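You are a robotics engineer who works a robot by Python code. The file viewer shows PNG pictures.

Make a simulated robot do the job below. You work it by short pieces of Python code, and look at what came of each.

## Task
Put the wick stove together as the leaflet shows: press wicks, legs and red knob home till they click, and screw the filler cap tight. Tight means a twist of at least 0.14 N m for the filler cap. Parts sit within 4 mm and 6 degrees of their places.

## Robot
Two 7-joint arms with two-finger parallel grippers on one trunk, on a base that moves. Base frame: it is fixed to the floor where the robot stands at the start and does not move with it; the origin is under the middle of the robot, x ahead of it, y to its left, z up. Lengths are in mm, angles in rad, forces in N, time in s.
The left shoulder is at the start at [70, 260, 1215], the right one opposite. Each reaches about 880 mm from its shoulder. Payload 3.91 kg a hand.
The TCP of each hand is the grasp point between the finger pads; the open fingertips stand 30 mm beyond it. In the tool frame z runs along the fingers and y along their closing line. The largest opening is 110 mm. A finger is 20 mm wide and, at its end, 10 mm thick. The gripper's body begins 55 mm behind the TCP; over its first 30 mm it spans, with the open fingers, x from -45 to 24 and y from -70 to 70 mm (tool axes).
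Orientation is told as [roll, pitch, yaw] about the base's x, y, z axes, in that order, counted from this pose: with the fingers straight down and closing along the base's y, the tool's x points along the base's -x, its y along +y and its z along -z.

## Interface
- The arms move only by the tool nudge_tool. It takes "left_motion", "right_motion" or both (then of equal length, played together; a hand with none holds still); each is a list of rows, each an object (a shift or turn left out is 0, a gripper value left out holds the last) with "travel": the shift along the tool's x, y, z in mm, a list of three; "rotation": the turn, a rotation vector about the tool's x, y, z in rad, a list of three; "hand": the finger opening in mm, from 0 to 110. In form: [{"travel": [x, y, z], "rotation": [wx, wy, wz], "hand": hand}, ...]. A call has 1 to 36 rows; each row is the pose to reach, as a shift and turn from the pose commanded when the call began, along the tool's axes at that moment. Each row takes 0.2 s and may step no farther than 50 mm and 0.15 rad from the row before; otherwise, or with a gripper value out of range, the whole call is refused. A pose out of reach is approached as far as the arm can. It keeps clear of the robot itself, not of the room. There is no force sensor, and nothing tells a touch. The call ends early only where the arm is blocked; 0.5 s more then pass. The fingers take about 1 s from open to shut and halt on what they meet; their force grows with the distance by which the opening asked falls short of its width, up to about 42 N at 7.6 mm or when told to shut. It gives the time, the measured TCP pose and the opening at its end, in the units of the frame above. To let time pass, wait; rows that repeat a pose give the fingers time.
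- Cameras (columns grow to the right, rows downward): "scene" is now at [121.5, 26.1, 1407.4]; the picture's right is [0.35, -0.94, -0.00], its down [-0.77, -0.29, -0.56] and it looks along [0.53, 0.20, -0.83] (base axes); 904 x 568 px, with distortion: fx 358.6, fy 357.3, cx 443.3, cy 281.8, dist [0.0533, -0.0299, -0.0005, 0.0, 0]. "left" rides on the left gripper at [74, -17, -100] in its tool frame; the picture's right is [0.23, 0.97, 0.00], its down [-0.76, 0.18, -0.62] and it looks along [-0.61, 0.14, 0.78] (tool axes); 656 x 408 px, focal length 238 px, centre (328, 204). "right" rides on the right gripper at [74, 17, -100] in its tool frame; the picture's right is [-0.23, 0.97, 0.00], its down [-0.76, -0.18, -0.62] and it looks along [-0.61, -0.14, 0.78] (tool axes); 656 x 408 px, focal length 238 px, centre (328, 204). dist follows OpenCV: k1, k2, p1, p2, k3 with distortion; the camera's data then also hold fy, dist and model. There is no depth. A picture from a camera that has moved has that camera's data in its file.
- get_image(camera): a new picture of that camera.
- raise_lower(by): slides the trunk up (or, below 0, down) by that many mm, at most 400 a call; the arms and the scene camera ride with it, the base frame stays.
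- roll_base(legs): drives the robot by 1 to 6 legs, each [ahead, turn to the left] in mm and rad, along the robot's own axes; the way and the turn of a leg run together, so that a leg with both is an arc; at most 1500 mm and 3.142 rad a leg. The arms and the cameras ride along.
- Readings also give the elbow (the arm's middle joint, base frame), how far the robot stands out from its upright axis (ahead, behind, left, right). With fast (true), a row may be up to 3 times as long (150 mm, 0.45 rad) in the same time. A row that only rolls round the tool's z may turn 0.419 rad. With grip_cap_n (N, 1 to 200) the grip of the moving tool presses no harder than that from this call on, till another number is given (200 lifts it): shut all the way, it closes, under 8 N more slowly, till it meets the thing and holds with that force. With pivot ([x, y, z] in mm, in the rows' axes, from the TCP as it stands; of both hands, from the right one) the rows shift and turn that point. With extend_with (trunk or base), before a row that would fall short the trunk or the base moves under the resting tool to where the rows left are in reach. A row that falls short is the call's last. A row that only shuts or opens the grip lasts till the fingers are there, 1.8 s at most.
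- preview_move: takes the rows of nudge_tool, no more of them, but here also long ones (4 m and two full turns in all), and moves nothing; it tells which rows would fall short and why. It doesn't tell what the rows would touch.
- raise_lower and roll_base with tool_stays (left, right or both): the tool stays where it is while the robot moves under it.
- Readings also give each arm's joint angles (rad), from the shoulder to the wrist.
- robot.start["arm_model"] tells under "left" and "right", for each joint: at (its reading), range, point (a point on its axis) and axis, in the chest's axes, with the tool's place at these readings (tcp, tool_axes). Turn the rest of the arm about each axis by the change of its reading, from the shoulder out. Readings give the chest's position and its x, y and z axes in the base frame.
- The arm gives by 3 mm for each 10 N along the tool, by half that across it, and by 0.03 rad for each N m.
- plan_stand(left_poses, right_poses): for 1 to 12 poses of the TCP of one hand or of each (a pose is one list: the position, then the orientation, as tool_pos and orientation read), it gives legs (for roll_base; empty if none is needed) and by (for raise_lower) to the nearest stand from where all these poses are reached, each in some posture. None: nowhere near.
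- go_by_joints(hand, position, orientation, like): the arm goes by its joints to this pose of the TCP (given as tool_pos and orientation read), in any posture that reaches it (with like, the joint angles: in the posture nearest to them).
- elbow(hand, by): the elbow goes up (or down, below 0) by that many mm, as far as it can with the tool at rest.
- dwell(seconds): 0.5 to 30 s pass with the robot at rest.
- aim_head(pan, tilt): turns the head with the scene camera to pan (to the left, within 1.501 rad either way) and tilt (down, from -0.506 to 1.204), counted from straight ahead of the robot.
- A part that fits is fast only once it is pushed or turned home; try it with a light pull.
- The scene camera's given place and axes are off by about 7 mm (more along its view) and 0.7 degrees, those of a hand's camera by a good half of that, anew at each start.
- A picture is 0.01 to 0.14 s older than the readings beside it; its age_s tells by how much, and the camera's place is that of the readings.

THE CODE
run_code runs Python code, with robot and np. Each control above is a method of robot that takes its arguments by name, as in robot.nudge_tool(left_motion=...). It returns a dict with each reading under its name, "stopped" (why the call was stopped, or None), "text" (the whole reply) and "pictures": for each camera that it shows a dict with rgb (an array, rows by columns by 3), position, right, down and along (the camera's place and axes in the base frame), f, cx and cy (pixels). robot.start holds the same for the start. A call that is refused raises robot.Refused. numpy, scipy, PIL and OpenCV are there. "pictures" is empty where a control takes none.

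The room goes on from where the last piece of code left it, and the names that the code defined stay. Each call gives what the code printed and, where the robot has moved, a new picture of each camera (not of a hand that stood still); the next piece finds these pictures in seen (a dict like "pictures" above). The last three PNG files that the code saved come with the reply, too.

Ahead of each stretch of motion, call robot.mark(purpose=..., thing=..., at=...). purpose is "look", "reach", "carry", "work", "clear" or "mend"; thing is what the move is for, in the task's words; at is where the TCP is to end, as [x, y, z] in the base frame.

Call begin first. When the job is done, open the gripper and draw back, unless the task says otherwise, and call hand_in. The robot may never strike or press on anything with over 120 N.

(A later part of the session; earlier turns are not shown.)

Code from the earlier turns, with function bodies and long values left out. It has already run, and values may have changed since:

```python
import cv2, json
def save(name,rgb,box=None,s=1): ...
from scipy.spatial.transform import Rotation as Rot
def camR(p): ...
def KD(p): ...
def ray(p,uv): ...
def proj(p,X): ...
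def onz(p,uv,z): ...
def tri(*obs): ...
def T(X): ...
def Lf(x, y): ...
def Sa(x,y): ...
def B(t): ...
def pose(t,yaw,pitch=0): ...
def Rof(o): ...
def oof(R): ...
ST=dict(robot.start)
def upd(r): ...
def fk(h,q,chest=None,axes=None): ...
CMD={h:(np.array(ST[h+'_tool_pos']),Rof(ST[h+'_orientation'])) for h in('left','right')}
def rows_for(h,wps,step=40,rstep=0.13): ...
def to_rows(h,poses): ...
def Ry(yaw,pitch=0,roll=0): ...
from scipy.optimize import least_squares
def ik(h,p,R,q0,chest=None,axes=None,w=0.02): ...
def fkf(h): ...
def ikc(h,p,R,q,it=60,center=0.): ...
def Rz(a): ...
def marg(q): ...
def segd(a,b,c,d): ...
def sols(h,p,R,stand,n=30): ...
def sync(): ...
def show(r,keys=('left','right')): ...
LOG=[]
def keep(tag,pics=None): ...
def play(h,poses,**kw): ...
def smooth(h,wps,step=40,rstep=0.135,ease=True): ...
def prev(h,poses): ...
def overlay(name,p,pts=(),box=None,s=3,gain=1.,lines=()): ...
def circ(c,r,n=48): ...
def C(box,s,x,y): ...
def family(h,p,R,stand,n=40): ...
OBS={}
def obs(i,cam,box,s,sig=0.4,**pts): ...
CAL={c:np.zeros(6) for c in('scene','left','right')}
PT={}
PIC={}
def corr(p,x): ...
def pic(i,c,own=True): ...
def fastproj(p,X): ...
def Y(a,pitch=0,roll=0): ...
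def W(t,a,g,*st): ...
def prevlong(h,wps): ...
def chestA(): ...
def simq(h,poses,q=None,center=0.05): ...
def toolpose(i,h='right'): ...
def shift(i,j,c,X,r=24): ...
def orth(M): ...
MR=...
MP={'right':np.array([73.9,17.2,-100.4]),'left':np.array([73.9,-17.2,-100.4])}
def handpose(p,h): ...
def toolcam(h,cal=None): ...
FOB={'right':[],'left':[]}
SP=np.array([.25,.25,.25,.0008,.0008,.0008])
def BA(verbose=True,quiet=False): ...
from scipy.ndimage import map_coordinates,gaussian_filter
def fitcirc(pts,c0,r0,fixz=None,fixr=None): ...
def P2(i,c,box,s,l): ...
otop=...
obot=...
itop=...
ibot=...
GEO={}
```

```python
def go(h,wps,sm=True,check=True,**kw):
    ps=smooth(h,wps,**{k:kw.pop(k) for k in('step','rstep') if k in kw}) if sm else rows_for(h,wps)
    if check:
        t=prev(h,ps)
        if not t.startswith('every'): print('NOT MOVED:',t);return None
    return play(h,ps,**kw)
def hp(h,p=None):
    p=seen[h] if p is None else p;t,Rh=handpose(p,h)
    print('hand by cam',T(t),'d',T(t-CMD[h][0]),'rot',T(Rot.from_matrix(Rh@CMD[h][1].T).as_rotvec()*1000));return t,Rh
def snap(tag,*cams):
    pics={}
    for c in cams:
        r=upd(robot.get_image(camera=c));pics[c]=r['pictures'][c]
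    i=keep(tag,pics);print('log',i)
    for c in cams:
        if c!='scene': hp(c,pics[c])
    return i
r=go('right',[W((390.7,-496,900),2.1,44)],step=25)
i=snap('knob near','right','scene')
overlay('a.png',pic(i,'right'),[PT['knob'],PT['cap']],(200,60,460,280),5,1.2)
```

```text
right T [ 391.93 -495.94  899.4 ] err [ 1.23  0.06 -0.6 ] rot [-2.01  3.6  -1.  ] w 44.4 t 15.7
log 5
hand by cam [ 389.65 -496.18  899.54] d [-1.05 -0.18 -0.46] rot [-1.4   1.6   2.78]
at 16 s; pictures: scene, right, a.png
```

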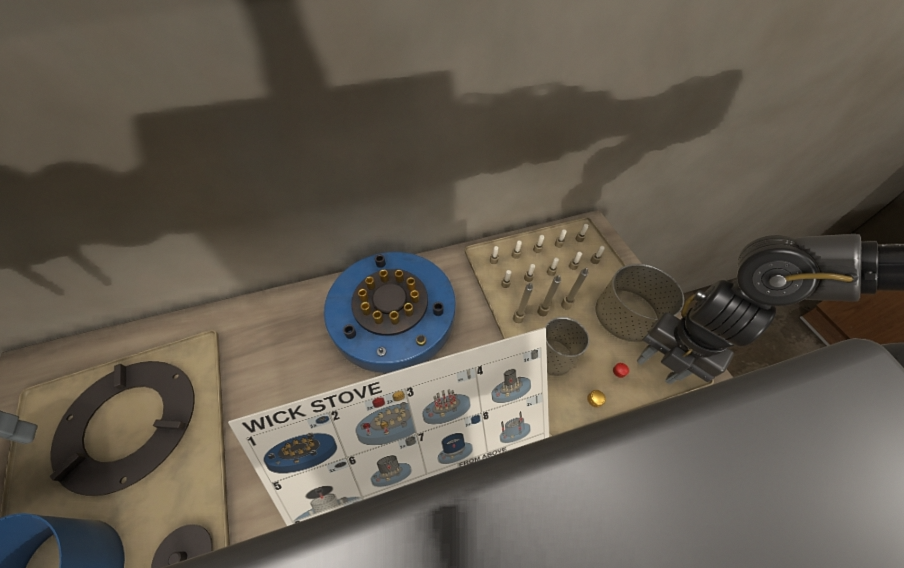

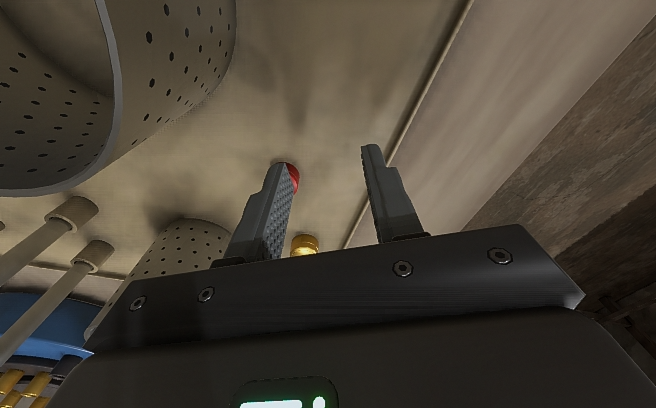

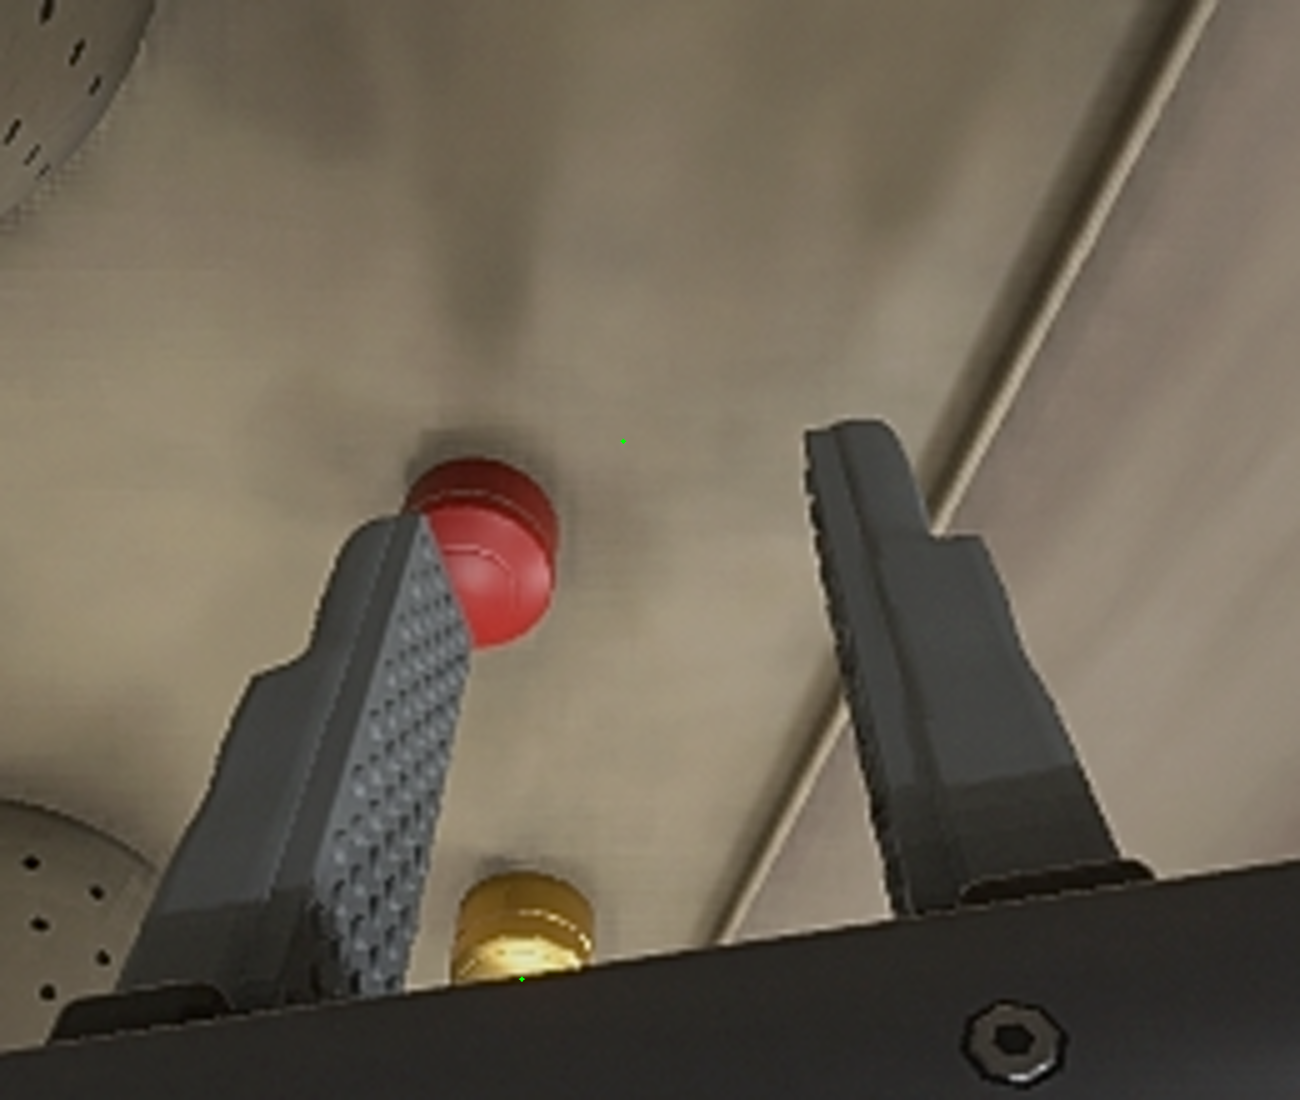

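```python
print(ST['right_joint angles'],T(np.array(ST['right_elbow'])),r['text'])
a=LOG[4]['pics']['scene']['rgb'];b=LOG[5]['pics']['scene']['rgb']
save('a.png',np.hstack([a[205:425,460:720],b[205:425,460:720]]),None,3)
print(T(onz(pic(5,'right'),C((200,60),5,467,590),841.5)),T(onz(pic(5,'scene'),(622,369),841.5)))
overlay('b.png',pic(5,'right'),[],None,2,1.2,[circ(*GEO[k]) for k in GEO])
```

```text
[1.004, 1.461, -1.775, 2.159, -0.927, -0.449, 0.024] [ 267.91 -650.57 1298.5 ] clock: 15.7
left_tool_pos: [377.2, 520.9, 1129.6]
left_orientation: [0.005, 0.002, -2.96]
left_grip_width: 60.2
left_joint angles: [2.374, 1.26, -2.339, 2.368, -1.414, 0.161, -0.581]
left_elbow: [181.0, 655.4, 1428.5]
right_tool_pos: [492.7, -396.0, 899.4]
right_orientation: [0.004, -0.001, 2.324]
right_grip_width: 44.4
right_joint angles: [1.004, 1.461, -1.775, 2.159, -0.927, -0.449, 0.024]
right_elbow: [406.3, -574.4, 1298.5]
right joints allow a turn about the tool's z of: [2.967, -2.967]
trunk travel left (down, up): [-853.0, 87.0]
robot x, y, heading: [142.7, 14.9, 0.228]
stands out: [442.0, 284.0, 690.0, 704.0]
chest position: [142.7, 16.1, 1343.0]
chest axes: [[0.9748, 0.223, -0.0004], [-0.223, 0.9748, 0.0002], [0.0004, -0.0001, 1.0]]
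head pan, tilt: [-0.298, 0.97]
[ 406.61 -465.61  841.5 ] [ 413.09 -455.79  841.5 ]
at 16 s; pictures: a.png, b.png
```

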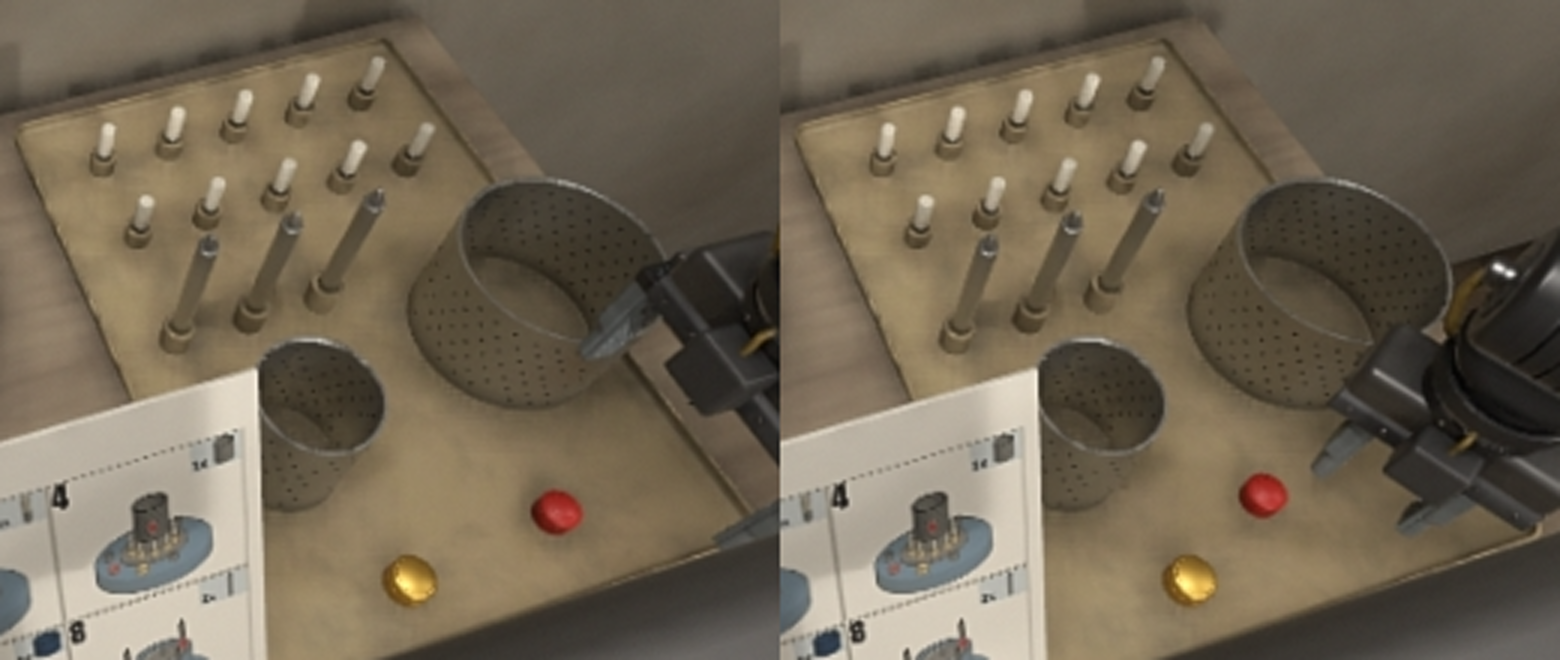

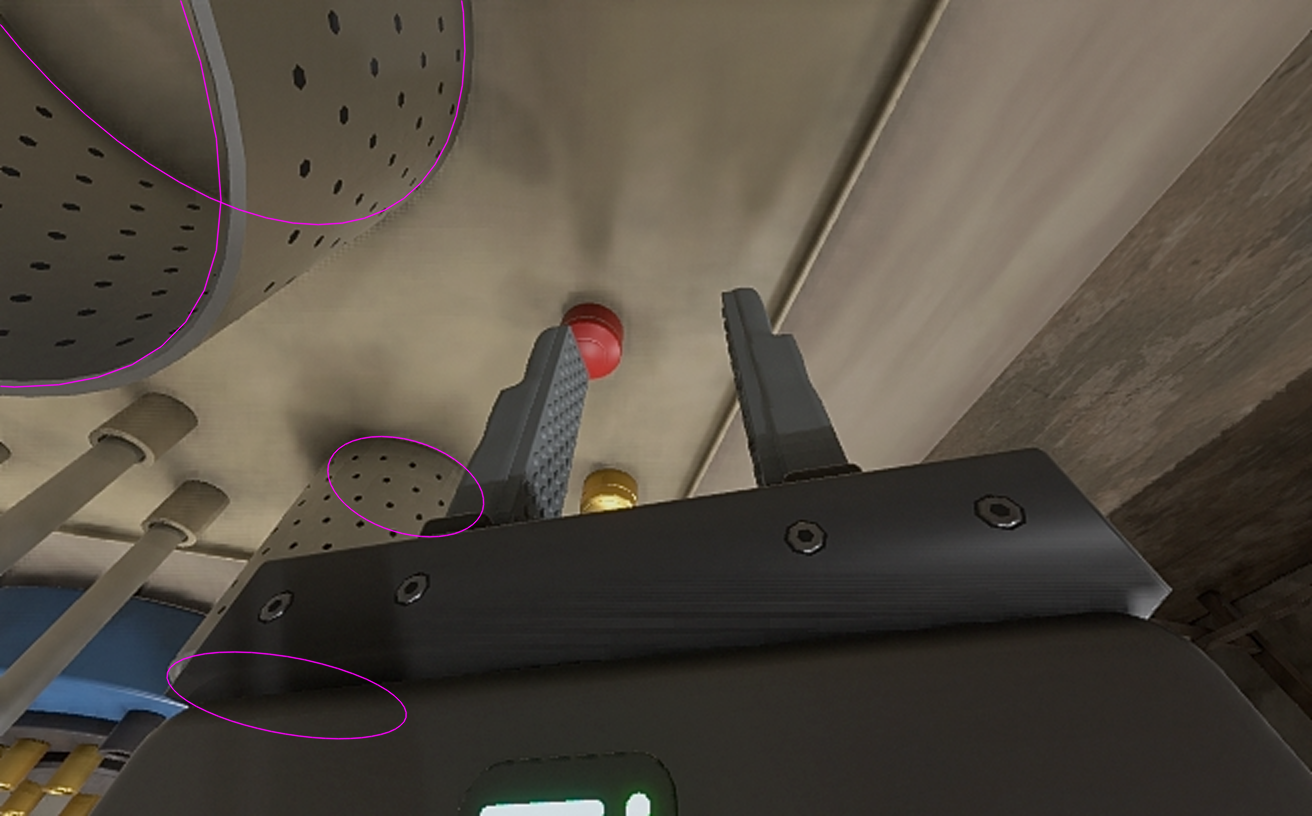

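```python
def redc(p):
    a=p['rgb'].astype(float);m=(a[...,0]>1.8*a[...,1])&(a[...,0]>1.8*a[...,2])&(a[...,0]>50)
    n,lab,st,ce=cv2.connectedComponentsWithStats(m.astype(np.uint8));k=1+np.argmax(st[1:,4]);return ce[k],st[k]
print(redc(seen['scene']),redc(LOG[5]['pics']['scene']))
i=snap('knob moved','right','scene');print(redc(LOG[i]['pics']['scene']),ST['clock'])
overlay('a.png',pic(i,'right'),[],(200,60,460,280),5,1.2)
```

```text
(array([620.67, 369.69]), array([613, 363,  16,  15, 177], dtype=int32)) (array([620.65, 369.65]), array([613, 363,  16,  15, 176], dtype=int32))
log 6
hand by cam [ 389.71 -496.17  899.63] d [-0.99 -0.17 -0.37] rot [-1.46  1.43  2.18]
(array([620.65, 369.65]), array([613, 363,  16,  15, 176], dtype=int32)) 15.7
at 16 s; pictures: a.png
```

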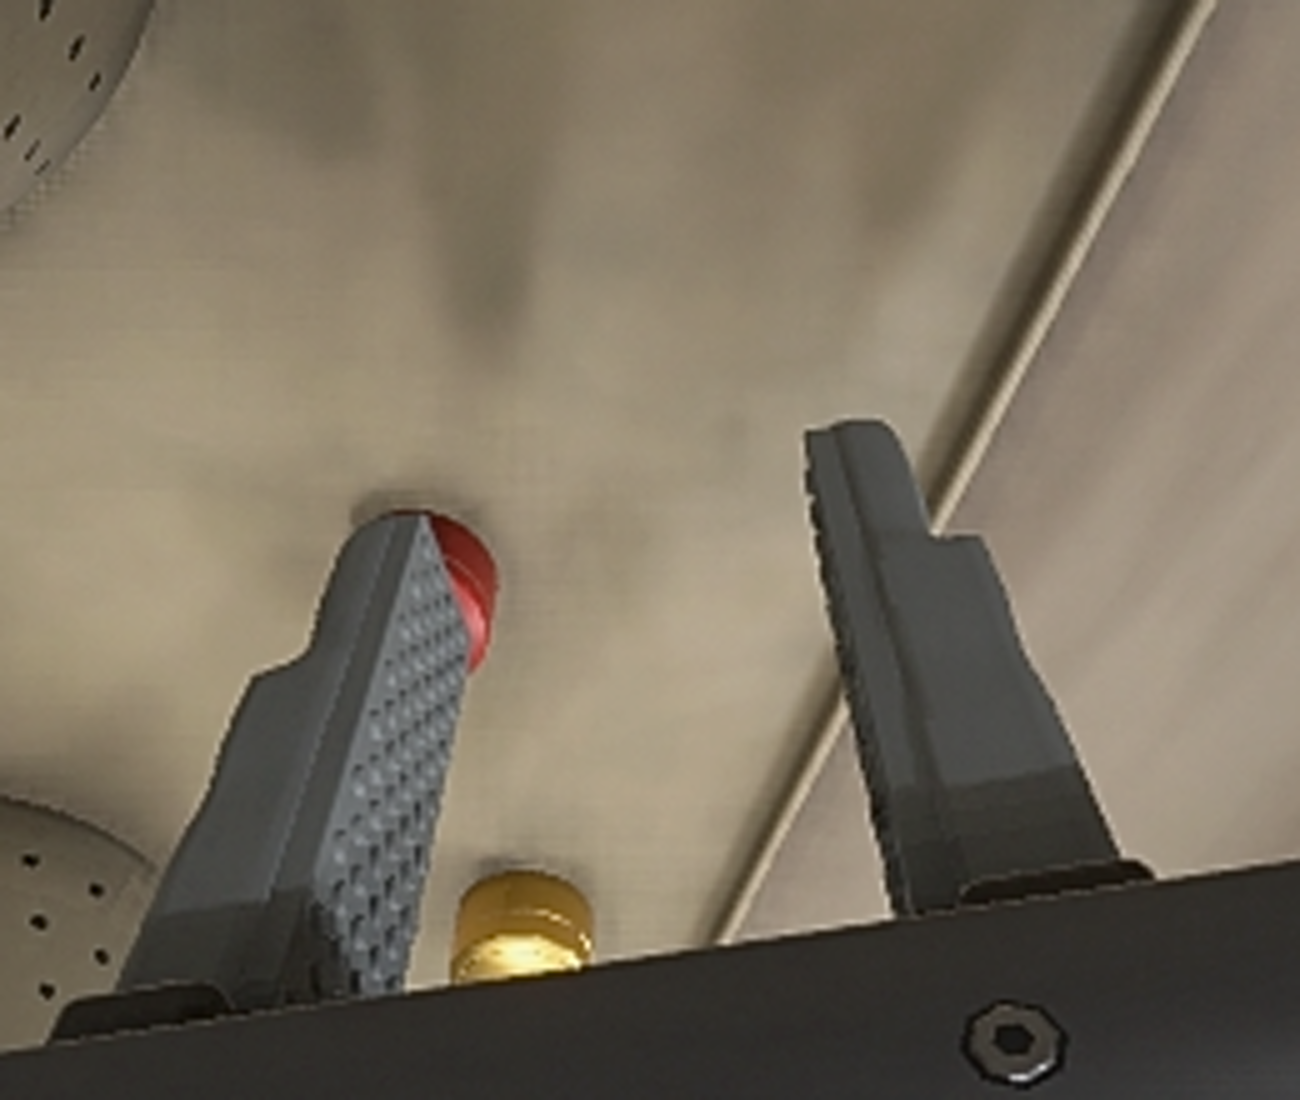

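```python
c4=redc(LOG[4]['pics']['scene'])[0];c6=redc(LOG[6]['pics']['scene'])[0]
kn=PT['knob']+onz(pic(6,'scene'),c6,835)-onz(pic(4,'scene'),c4,835);print(T(kn))
for xy,X in [((806,431),(10,22.1,30)),((427,514),(10,-22.1,30)),((473,642),(-10,-22.1,30))]: FOB['right'].append((np.array(X,float),np.array(C((200,60),5,*xy))))
k=T(kn)
robot.mark(purpose='reach',thing='red knob',at=[float(x) for x in B((k[0],k[1],859.5))])
r=go('right',[W((k[0]-3,k[1]-5,892),1.78,44),W((k[0],k[1],878),1.75,44),W((k[0],k[1],859.5),1.75,42)],step=20)
i=snap('knob grasp','right','scene')
overlay('a.png',pic(i,'right'),[kn],(250,110,410,240),8,1.2,[circ(kn-[0,0,14.7],13)])
```

```text
[ 414.38 -456.15  840.73]
right T [ 415.19 -455.72  858.9 ] err [ 0.81  0.43 -0.6 ] rot [-1.57  3.68  1.  ] w 42.3 t 17.5
log 7
hand by cam [ 412.11 -454.28  860.2 ] d [-2.27  1.87  0.7 ] rot [1.5  5.06 2.02]
at 18 s; pictures: scene, right, a.png
```

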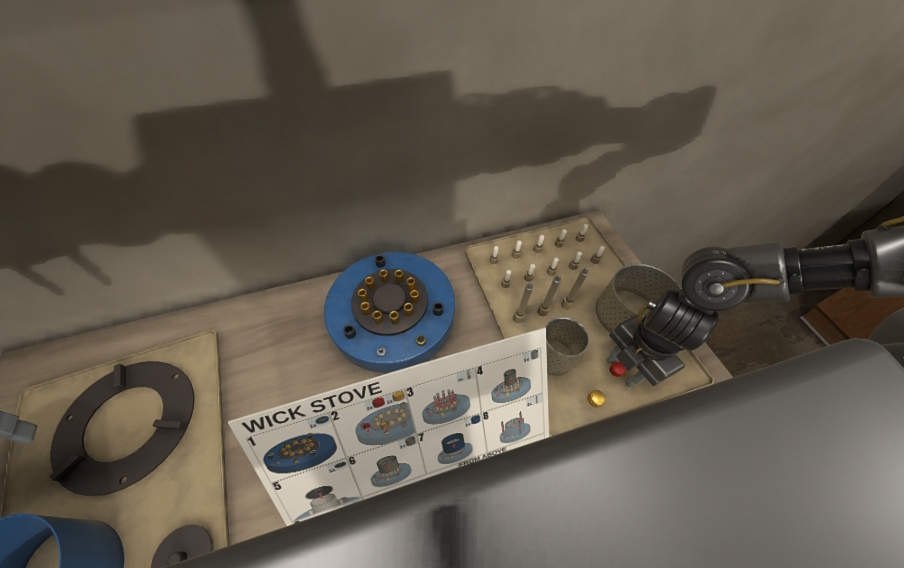

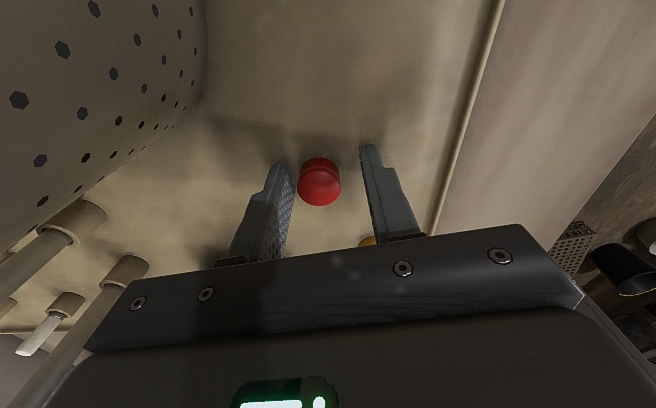

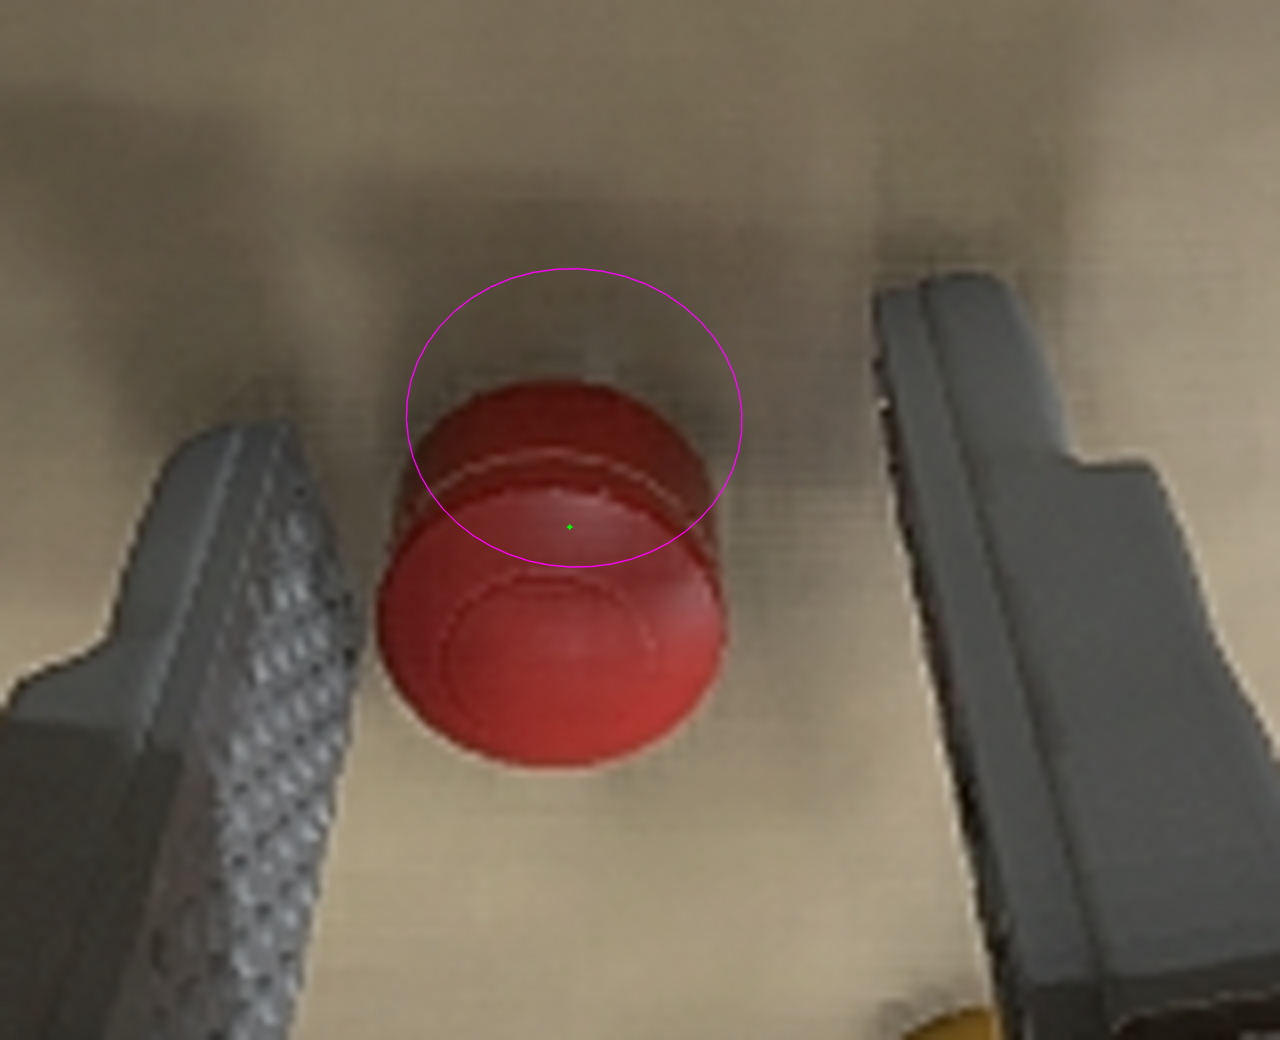

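```python
hp('right');print(redc(seen['scene']),redc(LOG[7]['pics']['scene']),redc(seen['right']),redc(LOG[7]['pics']['right']))
i=snap('knob grasp2','right','scene');print(ST['right_tool_pos'],T(np.array(ST['right_tool_pos'])),ST['clock'])
print(redc(LOG[i]['pics']['right']))
pts=P2(7,'right',(250,110),8,[(550,485),(450,512),(378,610),(420,715),(550,770),(680,720),(727,620),(660,517)])
for z in(838,840,842): c,rr,e=fitcirc(pts,kn,13,fixz=z);print(T(c),rr,e)
pts=P2(7,'right',(250,110),8,[(555,378),(470,400),(415,455),(640,400),(700,455)])
c,rr,e=fitcirc(pts,kn,12,fixz=826);print(T(c),rr,e)
save('a.png',np.hstack([LOG[6]['pics']['scene']['rgb'][340:415,570:680],LOG[i]['pics']['scene']['rgb'][340:415,570:680]]),None,6)
```

```text
hand by cam [ 412.11 -454.28  860.2 ] d [-2.27  1.87  0.7 ] rot [1.5  5.06 2.02]
(array([617.28, 368.93]), array([610, 362,  16,  15, 181], dtype=int32)) (array([617.26, 368.9 ]), array([610, 362,  16,  15, 180], dtype=int32)) (array([319.31, 182.64]), array([ 297,  157,   44,   49, 1601], dtype=int32)) (array([319.11, 182.33]), array([ 297,  157,   44,   49, 1633], dtype=int32))
log 8
hand by cam [ 412.11 -454.28  860.2 ] d [-2.27  1.87  0.7 ] rot [1.5  5.06 2.02]
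[506.4, -351.6, 858.9] [ 415.19 -455.72  858.9 ] 17.5
(array([319.33, 182.74]), array([ 297,  159,   44,   47, 1593], dtype=int32))
[ 416.53 -444.87  838.  ] 13.200027769201101 0.14213196448235874
[ 416.36 -446.27  840.  ] 12.97853248175774 0.13973708604430374
[ 416.2  -447.68  842.  ] 12.757044518727088 0.13734314159642624
[ 416.16 -447.55  826.  ] 12.707301570327646 0.026643681188994774
at 18 s; pictures: a.png
```

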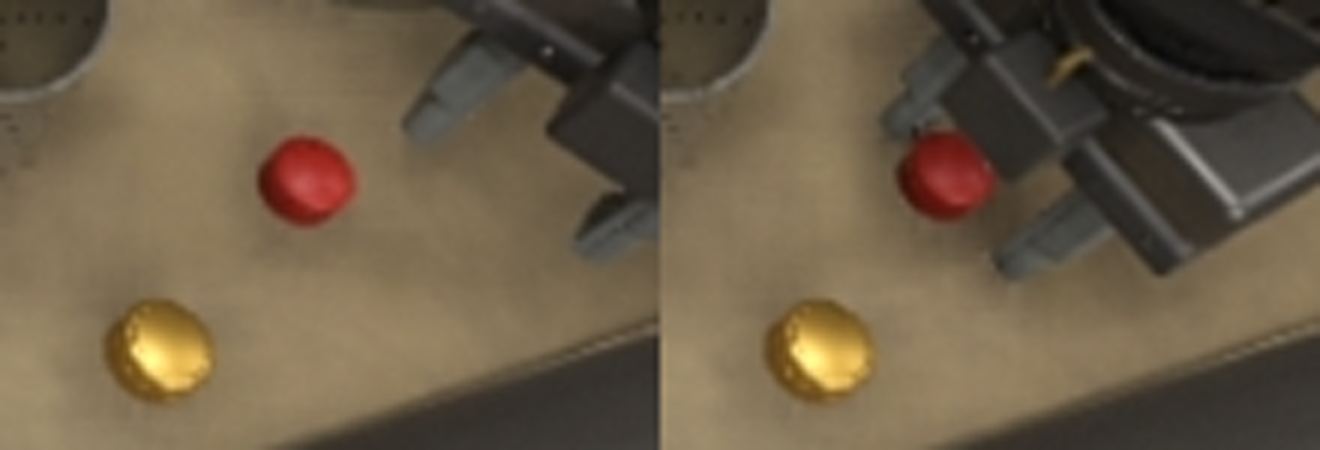

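```python
t=T(CMD['right'][0])+[4.1,6.7,-0.3]
ps=[(B(t),Y(1.75),38),(B(t),Y(1.75),0)]
r=play('right',ps)
i=snap('knob held','right','scene')
overlay('a.png',pic(i,'right'),[],(270,120,390,230),10,1.2)
```

```text
right T [ 417.44 -450.39  858.  ] err [-1.04 -0.94 -1.2 ] rot [-1.57  3.68  1.  ] w 24.6 t 18.2
log 9
hand by cam [ 417.28 -450.65  858.31] d [-1.2  -1.2  -0.89] rot [-2.43  2.62  0.63]
at 18 s; pictures: scene, right, a.png
```

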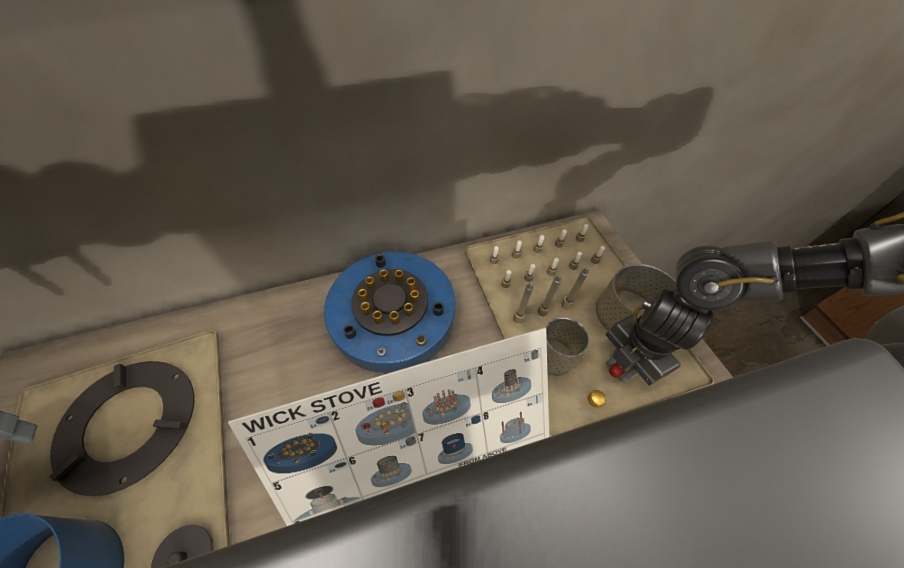

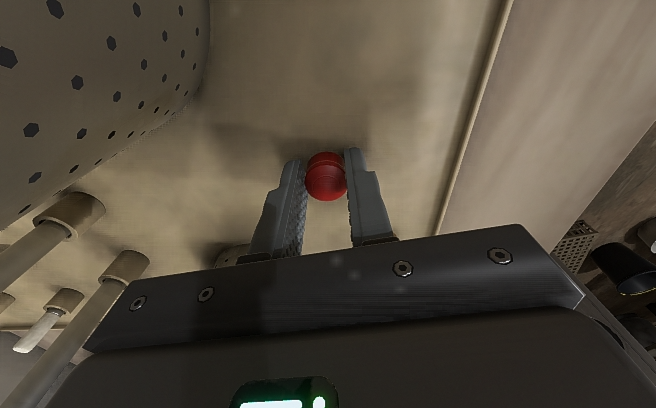

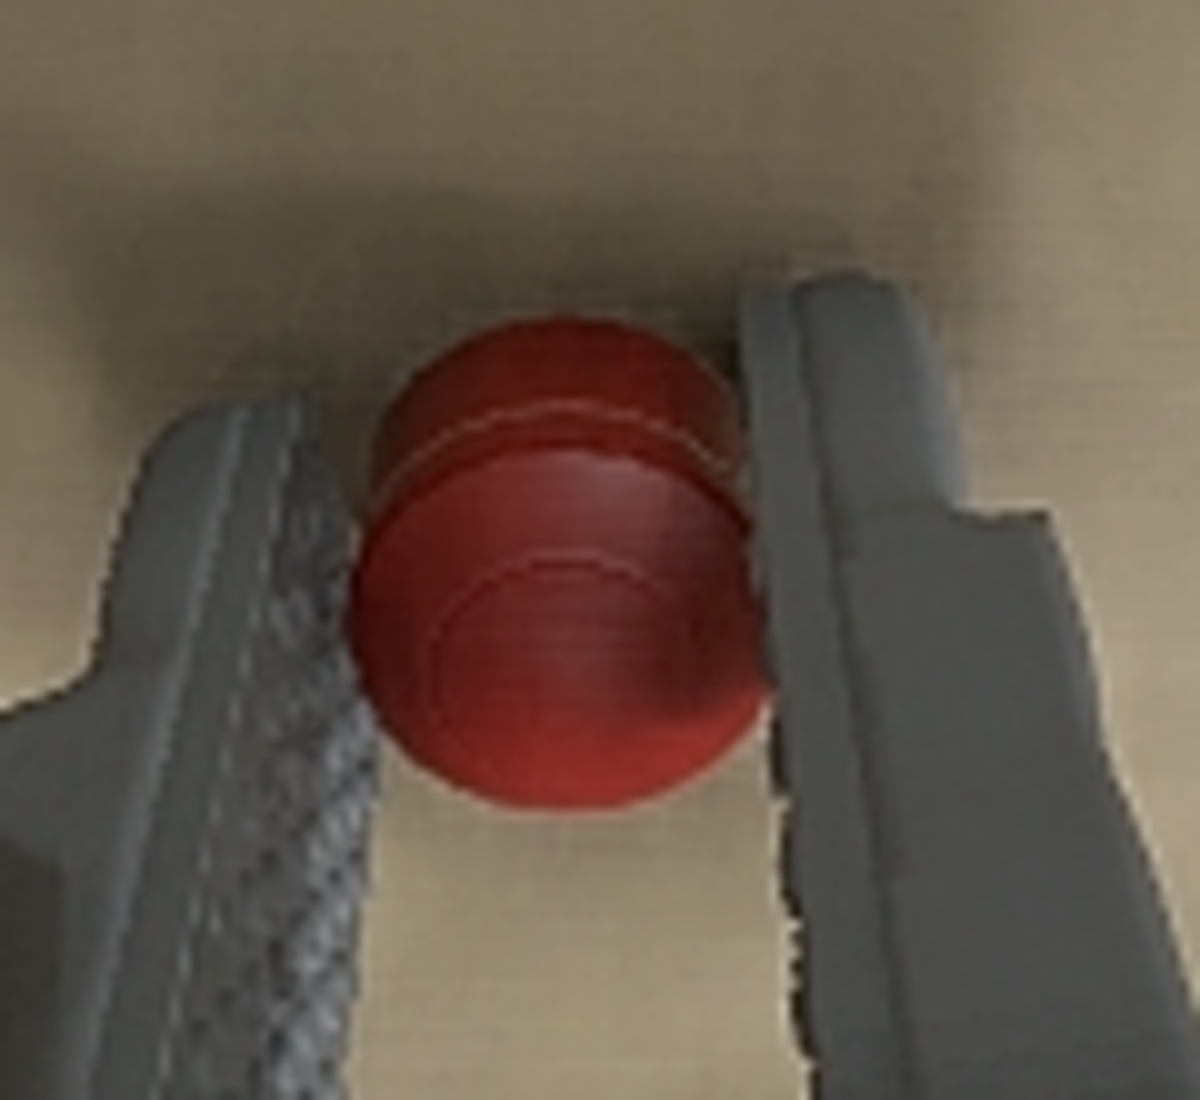

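```python
robot.mark(purpose='carry',thing='red knob',at=[float(x) for x in B((571,-2,915))])
t=T(CMD['right'][0])
r=go('right',[W((t[0],t[1],940),1.75,0),W((440,-440,1010),1.75,0),W((560,-370,1030),1.7,0),W((595,-220,1025),1.65,0),W((578,-45,985),1.6,0)])
i=snap('knob over tank','right','scene');print(ST['right_joint angles'],T(np.array(ST['right_elbow'])))
overlay('a.png',pic(i,'right'),[PT[n] for n in PT if n[0] in 'sgn'],(40,0,440,280),4,1.2)
```

```text
right T [576.86 -45.65 984.3 ] err [-1.14 -0.65 -0.7 ] rot [-1.89 -4.63  3.01] w 24.6 t 21.9
log 10
hand by cam [577.07 -44.84 984.51] d [-0.93  0.16 -0.49] rot [-2.11 -4.62  4.4 ]
[1.55, 0.049, -1.904, 1.778, -1.25, -0.093, 1.686] [ 593.22 -265.03 1326.7 ]
at 22 s; pictures: scene, right, a.png
```

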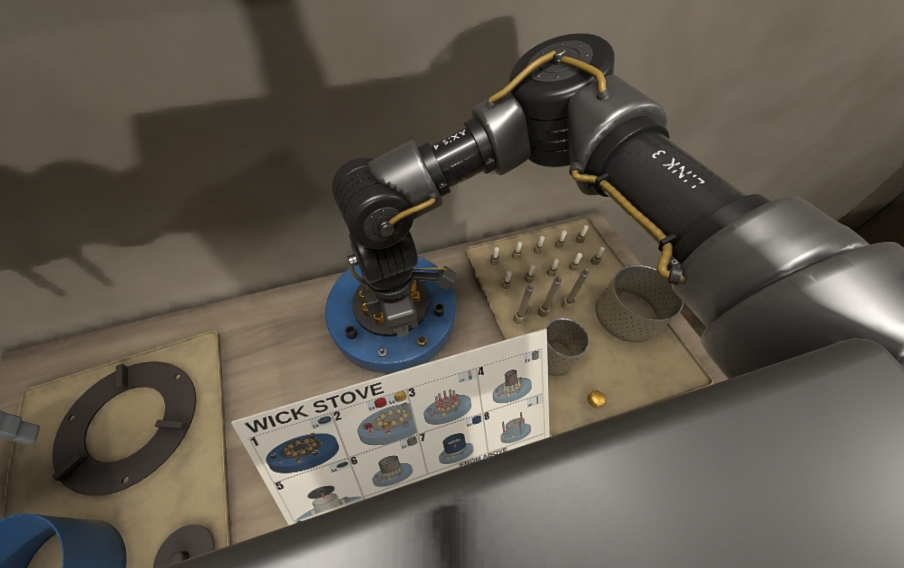

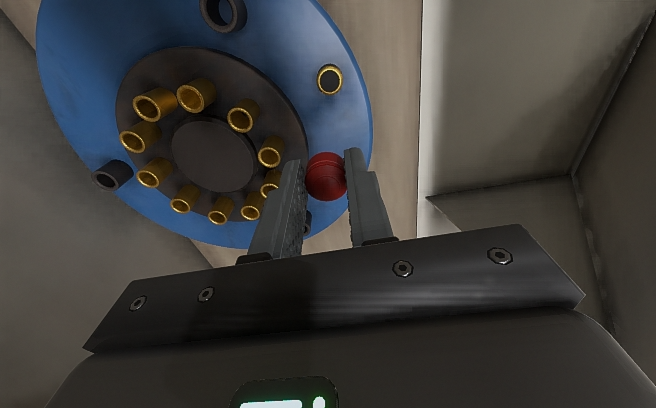

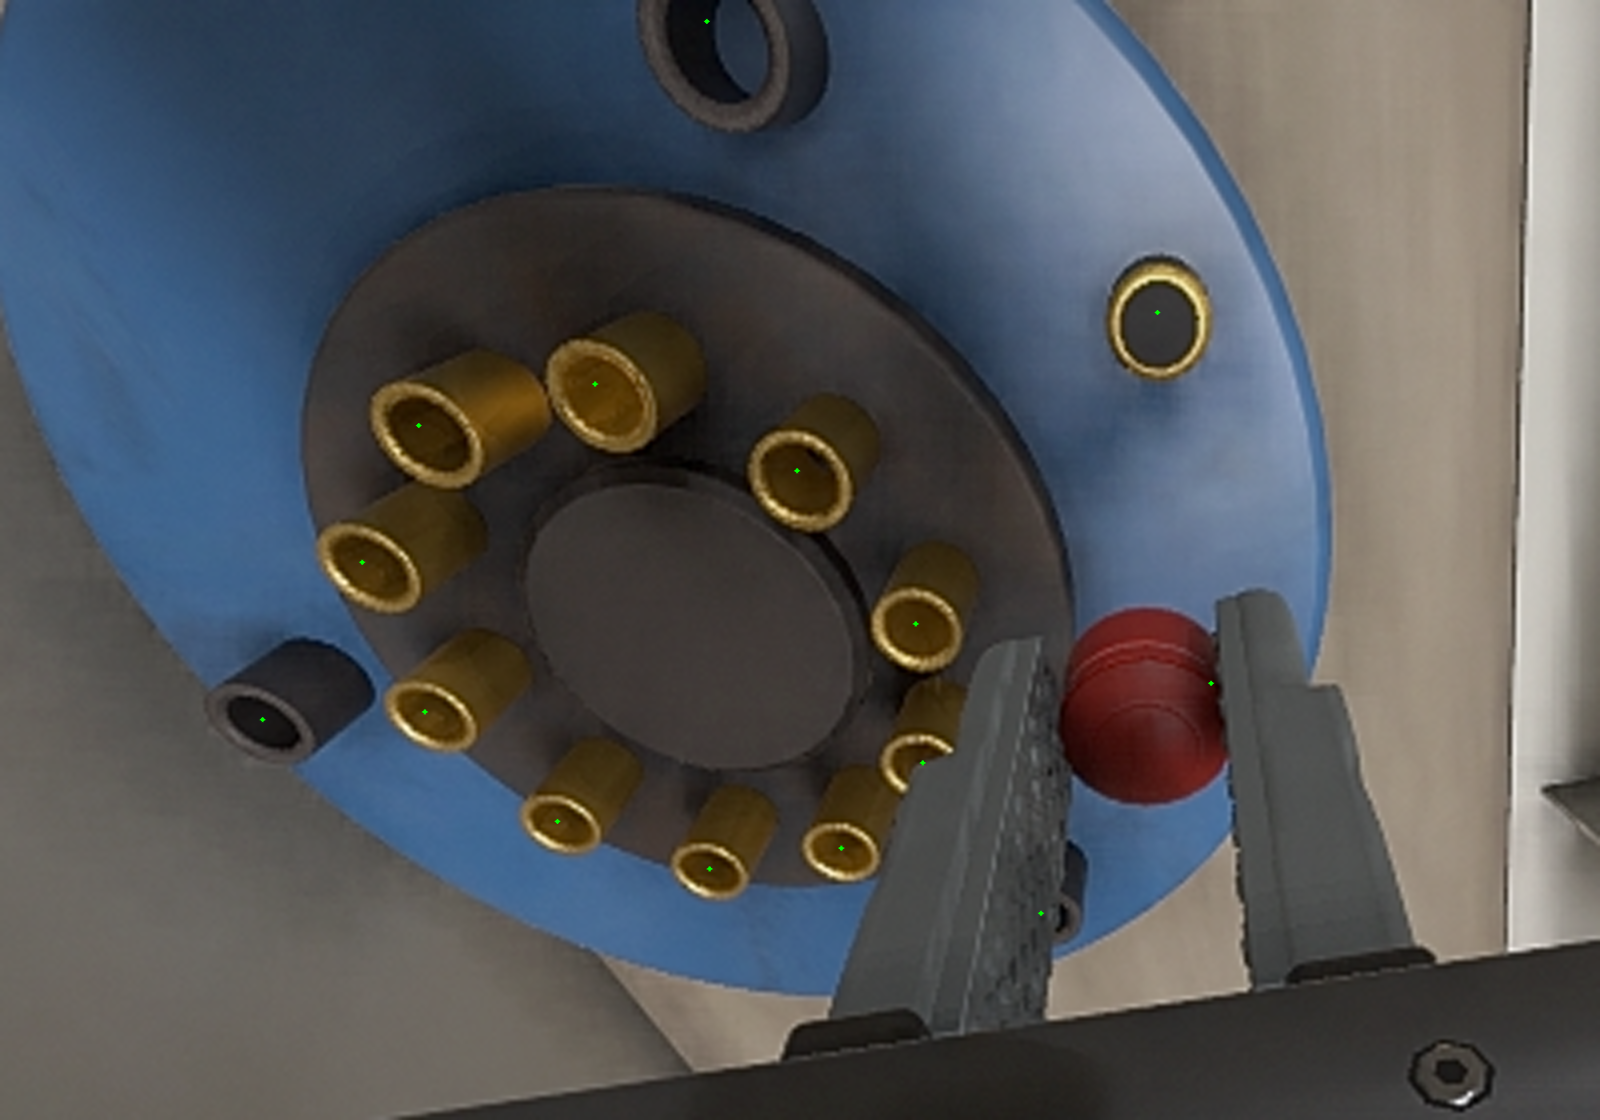

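```python
def samp(p,X,ch):
    u=fastproj(p,X.reshape(-1,3));return map_coordinates(ch,[u[:,1],u[:,0]],order=1,mode='nearest').reshape(X.shape[:-1]),u
def chan(p,kind='lum'):
    a=p['rgb'].astype(float)
    if kind=='lum': return a.mean(2)
    if kind=='brass': return (a[...,0]+a[...,1])/2
    if kind=='r': return a[...,0]
    if kind=='b': return a[...,2]
def ring(p,c,ri,ro,kind='brass',search=3.,mask=None):
    ch=chan(p,kind);ch=np.sqrt(gaussian_filter(ch,0.5)+5);an=np.linspace(0,2*np.pi,40,endpoint=False);D=np.c_[np.cos(an),np.sin(an),0*an];c=np.array(c,float)
    if search:
        g=np.arange(-search,search+.01,.4);off=np.array([[x,y,0] for x in g for y in g]);rm=(ri+ro)/2
        v=lambda r:samp(p,c+off[:,None]+D[None]*r,ch)[0]
        sc=np.clip(np.minimum(v(rm)-v(ri-.9),v(rm)-v(ro+.9)),-.5,1.5).mean(1);c=c+off[np.argmax(sc)]
    for it in range(3):
        E=[];w=1.1 if it==0 else .8
        for k,(r0,sg) in enumerate(((ri,1),(ro,-1))):
            rr=np.arange(r0-w-.1,r0+w+.11,.05);v,u=samp(p,c+D[:,None]*rr[None,:,None],ch);v=gaussian_filter(v,(0,4),mode='nearest');gr=sg*np.gradient(v,axis=1)/.05
            for j in range(len(an)):
                m=np.argmax(gr[j]);uu=u.reshape(len(an),-1,2)[j,m]
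                if 1<m<len(rr)-2 and gr[j,m]>.3 and 1<uu[0]<ch.shape[1]-2 and 1<uu[1]<ch.shape[0]-2 and (mask is None or not mask[int(uu[1]),int(uu[0])]):
                    gg=np.clip(gr[j]-.5*gr[j,m],0,None);E.append((*(c+D[j]*(gg@rr/gg.sum()))[:2],k))
        E=np.array(E)
        if len(E)<20: return None
        f=lambda x:np.r_[np.linalg.norm(E[:,:2]-x[:2],axis=1)-x[2+E[:,2].astype(int)],1.5*(x[2]-ri),1.5*(x[3]-ro)]
        r=least_squares(f,np.r_[c[:2],ri,ro],loss='cauchy',f_scale=.2);c[:2]=r.x[:2]
    return c,r.x[2],r.x[3],len(E),np.median(np.abs(r.fun))
def autos(i,cam,names,ri,ro,kind='brass',add=True,sig=.25,search=3.,mask=None,pr=True):
    p=pic(i,cam);out={}
    for n in names:
        o=ring(p,PT[n],ri,ro,kind,search,mask)
        if o is None: continue
        if pr: print(n,T(o[0]),T(o[0]-PT[n])[:2],np.round(o[1:],2))
        if o[3]>=45 and o[4]<.2:
            out[n]=o[0]
            if add: OBS[(i,cam,n)]=(fastproj(p,o[0][None])[0],sig)
    return out
SN=['s%d'%k for k in range(10)]
o=autos(10,'right',[n for n in SN if n!='s6'],6,8.3)
o.update(autos(10,'right',['g0'],7.2,10.5,'r'));o.update(autos(10,'right',['neck'],7.5,9.3))
overlay('a.png',pic(10,'right'),list(o.values()),(80,0,380,240),5,1.2,[circ(c,r) for n,c in o.items() for r in ((6,8.3) if n[0]=='s' else (7.3,10))])
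```

```text
s0 [730.1  -41.55 915.08] [-0.7   1.26] [ 6.25  8.5  80.    0.09]
s1 [719.66 -72.78 915.07] [-0.77  1.36] [ 6.33  8.51 80.    0.06]
s2 [692.85 -92.03 915.13] [-0.63  1.82] [ 6.29  8.58 80.    0.1 ]
s3 [660.09 -91.87 915.11] [-0.16  2.14] [ 6.25  8.68 80.    0.09]
s4 [633.5  -72.51 915.12] [0.06 1.77] [ 6.4   8.59 80.    0.07]
s5 [623.43 -41.24 915.11] [0.03 1.16] [ 6.37  8.54 80.    0.1 ]
s7 [660.64   9.63 915.11] [0.39 1.16] [ 6.31  8.59 80.    0.1 ]
s8 [693.59   9.46 915.11] [0.17 0.81] [ 6.24  8.57 80.    0.11]
s9 [720.16 -10.13 915.11] [-0.36  1.01] [ 6.22  8.45 80.    0.11]
g0 [782.06 -41.46 902.41] [0.66 0.91] [ 7.14 10.19 70.    0.09]
neck [568.1  -80.45 893.86] [0.05 2.01] [ 7.09  8.74 80.    0.08]
at 22 s; pictures: a.png
```

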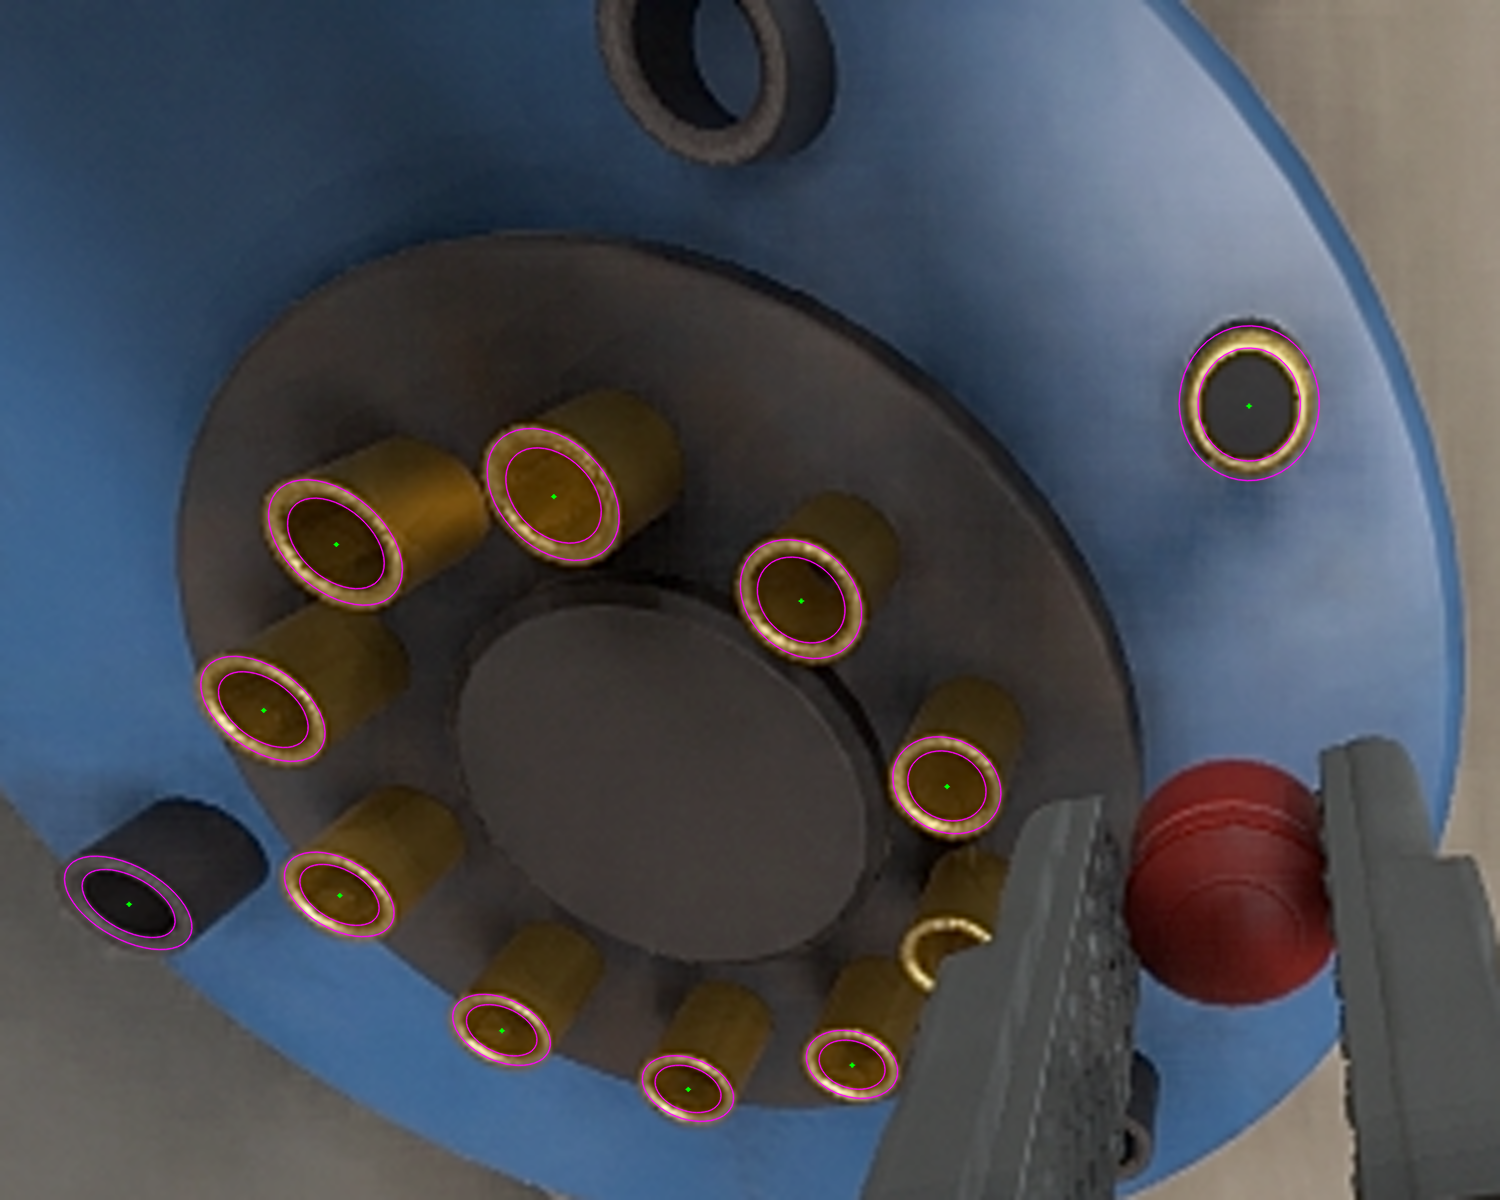

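```python
r=go('right',[W((569,-2,966),1.6,0)],step=25)
i=snap('knob over stem','right','scene')
overlay('a.png',pic(i,'right'),[PT[n] for n in PT if n[0] in 'sgn'],(100,0,420,240),5,1.2)
overlay('b.png',pic(i,'right'),[],(280,100,380,210),10,1.2)
```

```text
right T [568.35   0.1  966.2 ] err [-0.65  2.1   0.2 ] rot [ 0.04 -4.12  3.  ] w 24.6 t 23.0
log 11
hand by cam [566.87  -0.48 965.89] d [-2.13  1.52 -0.11] rot [-1.91 -2.02  2.85]
at 23 s; pictures: scene, right, a.png, b.png
```

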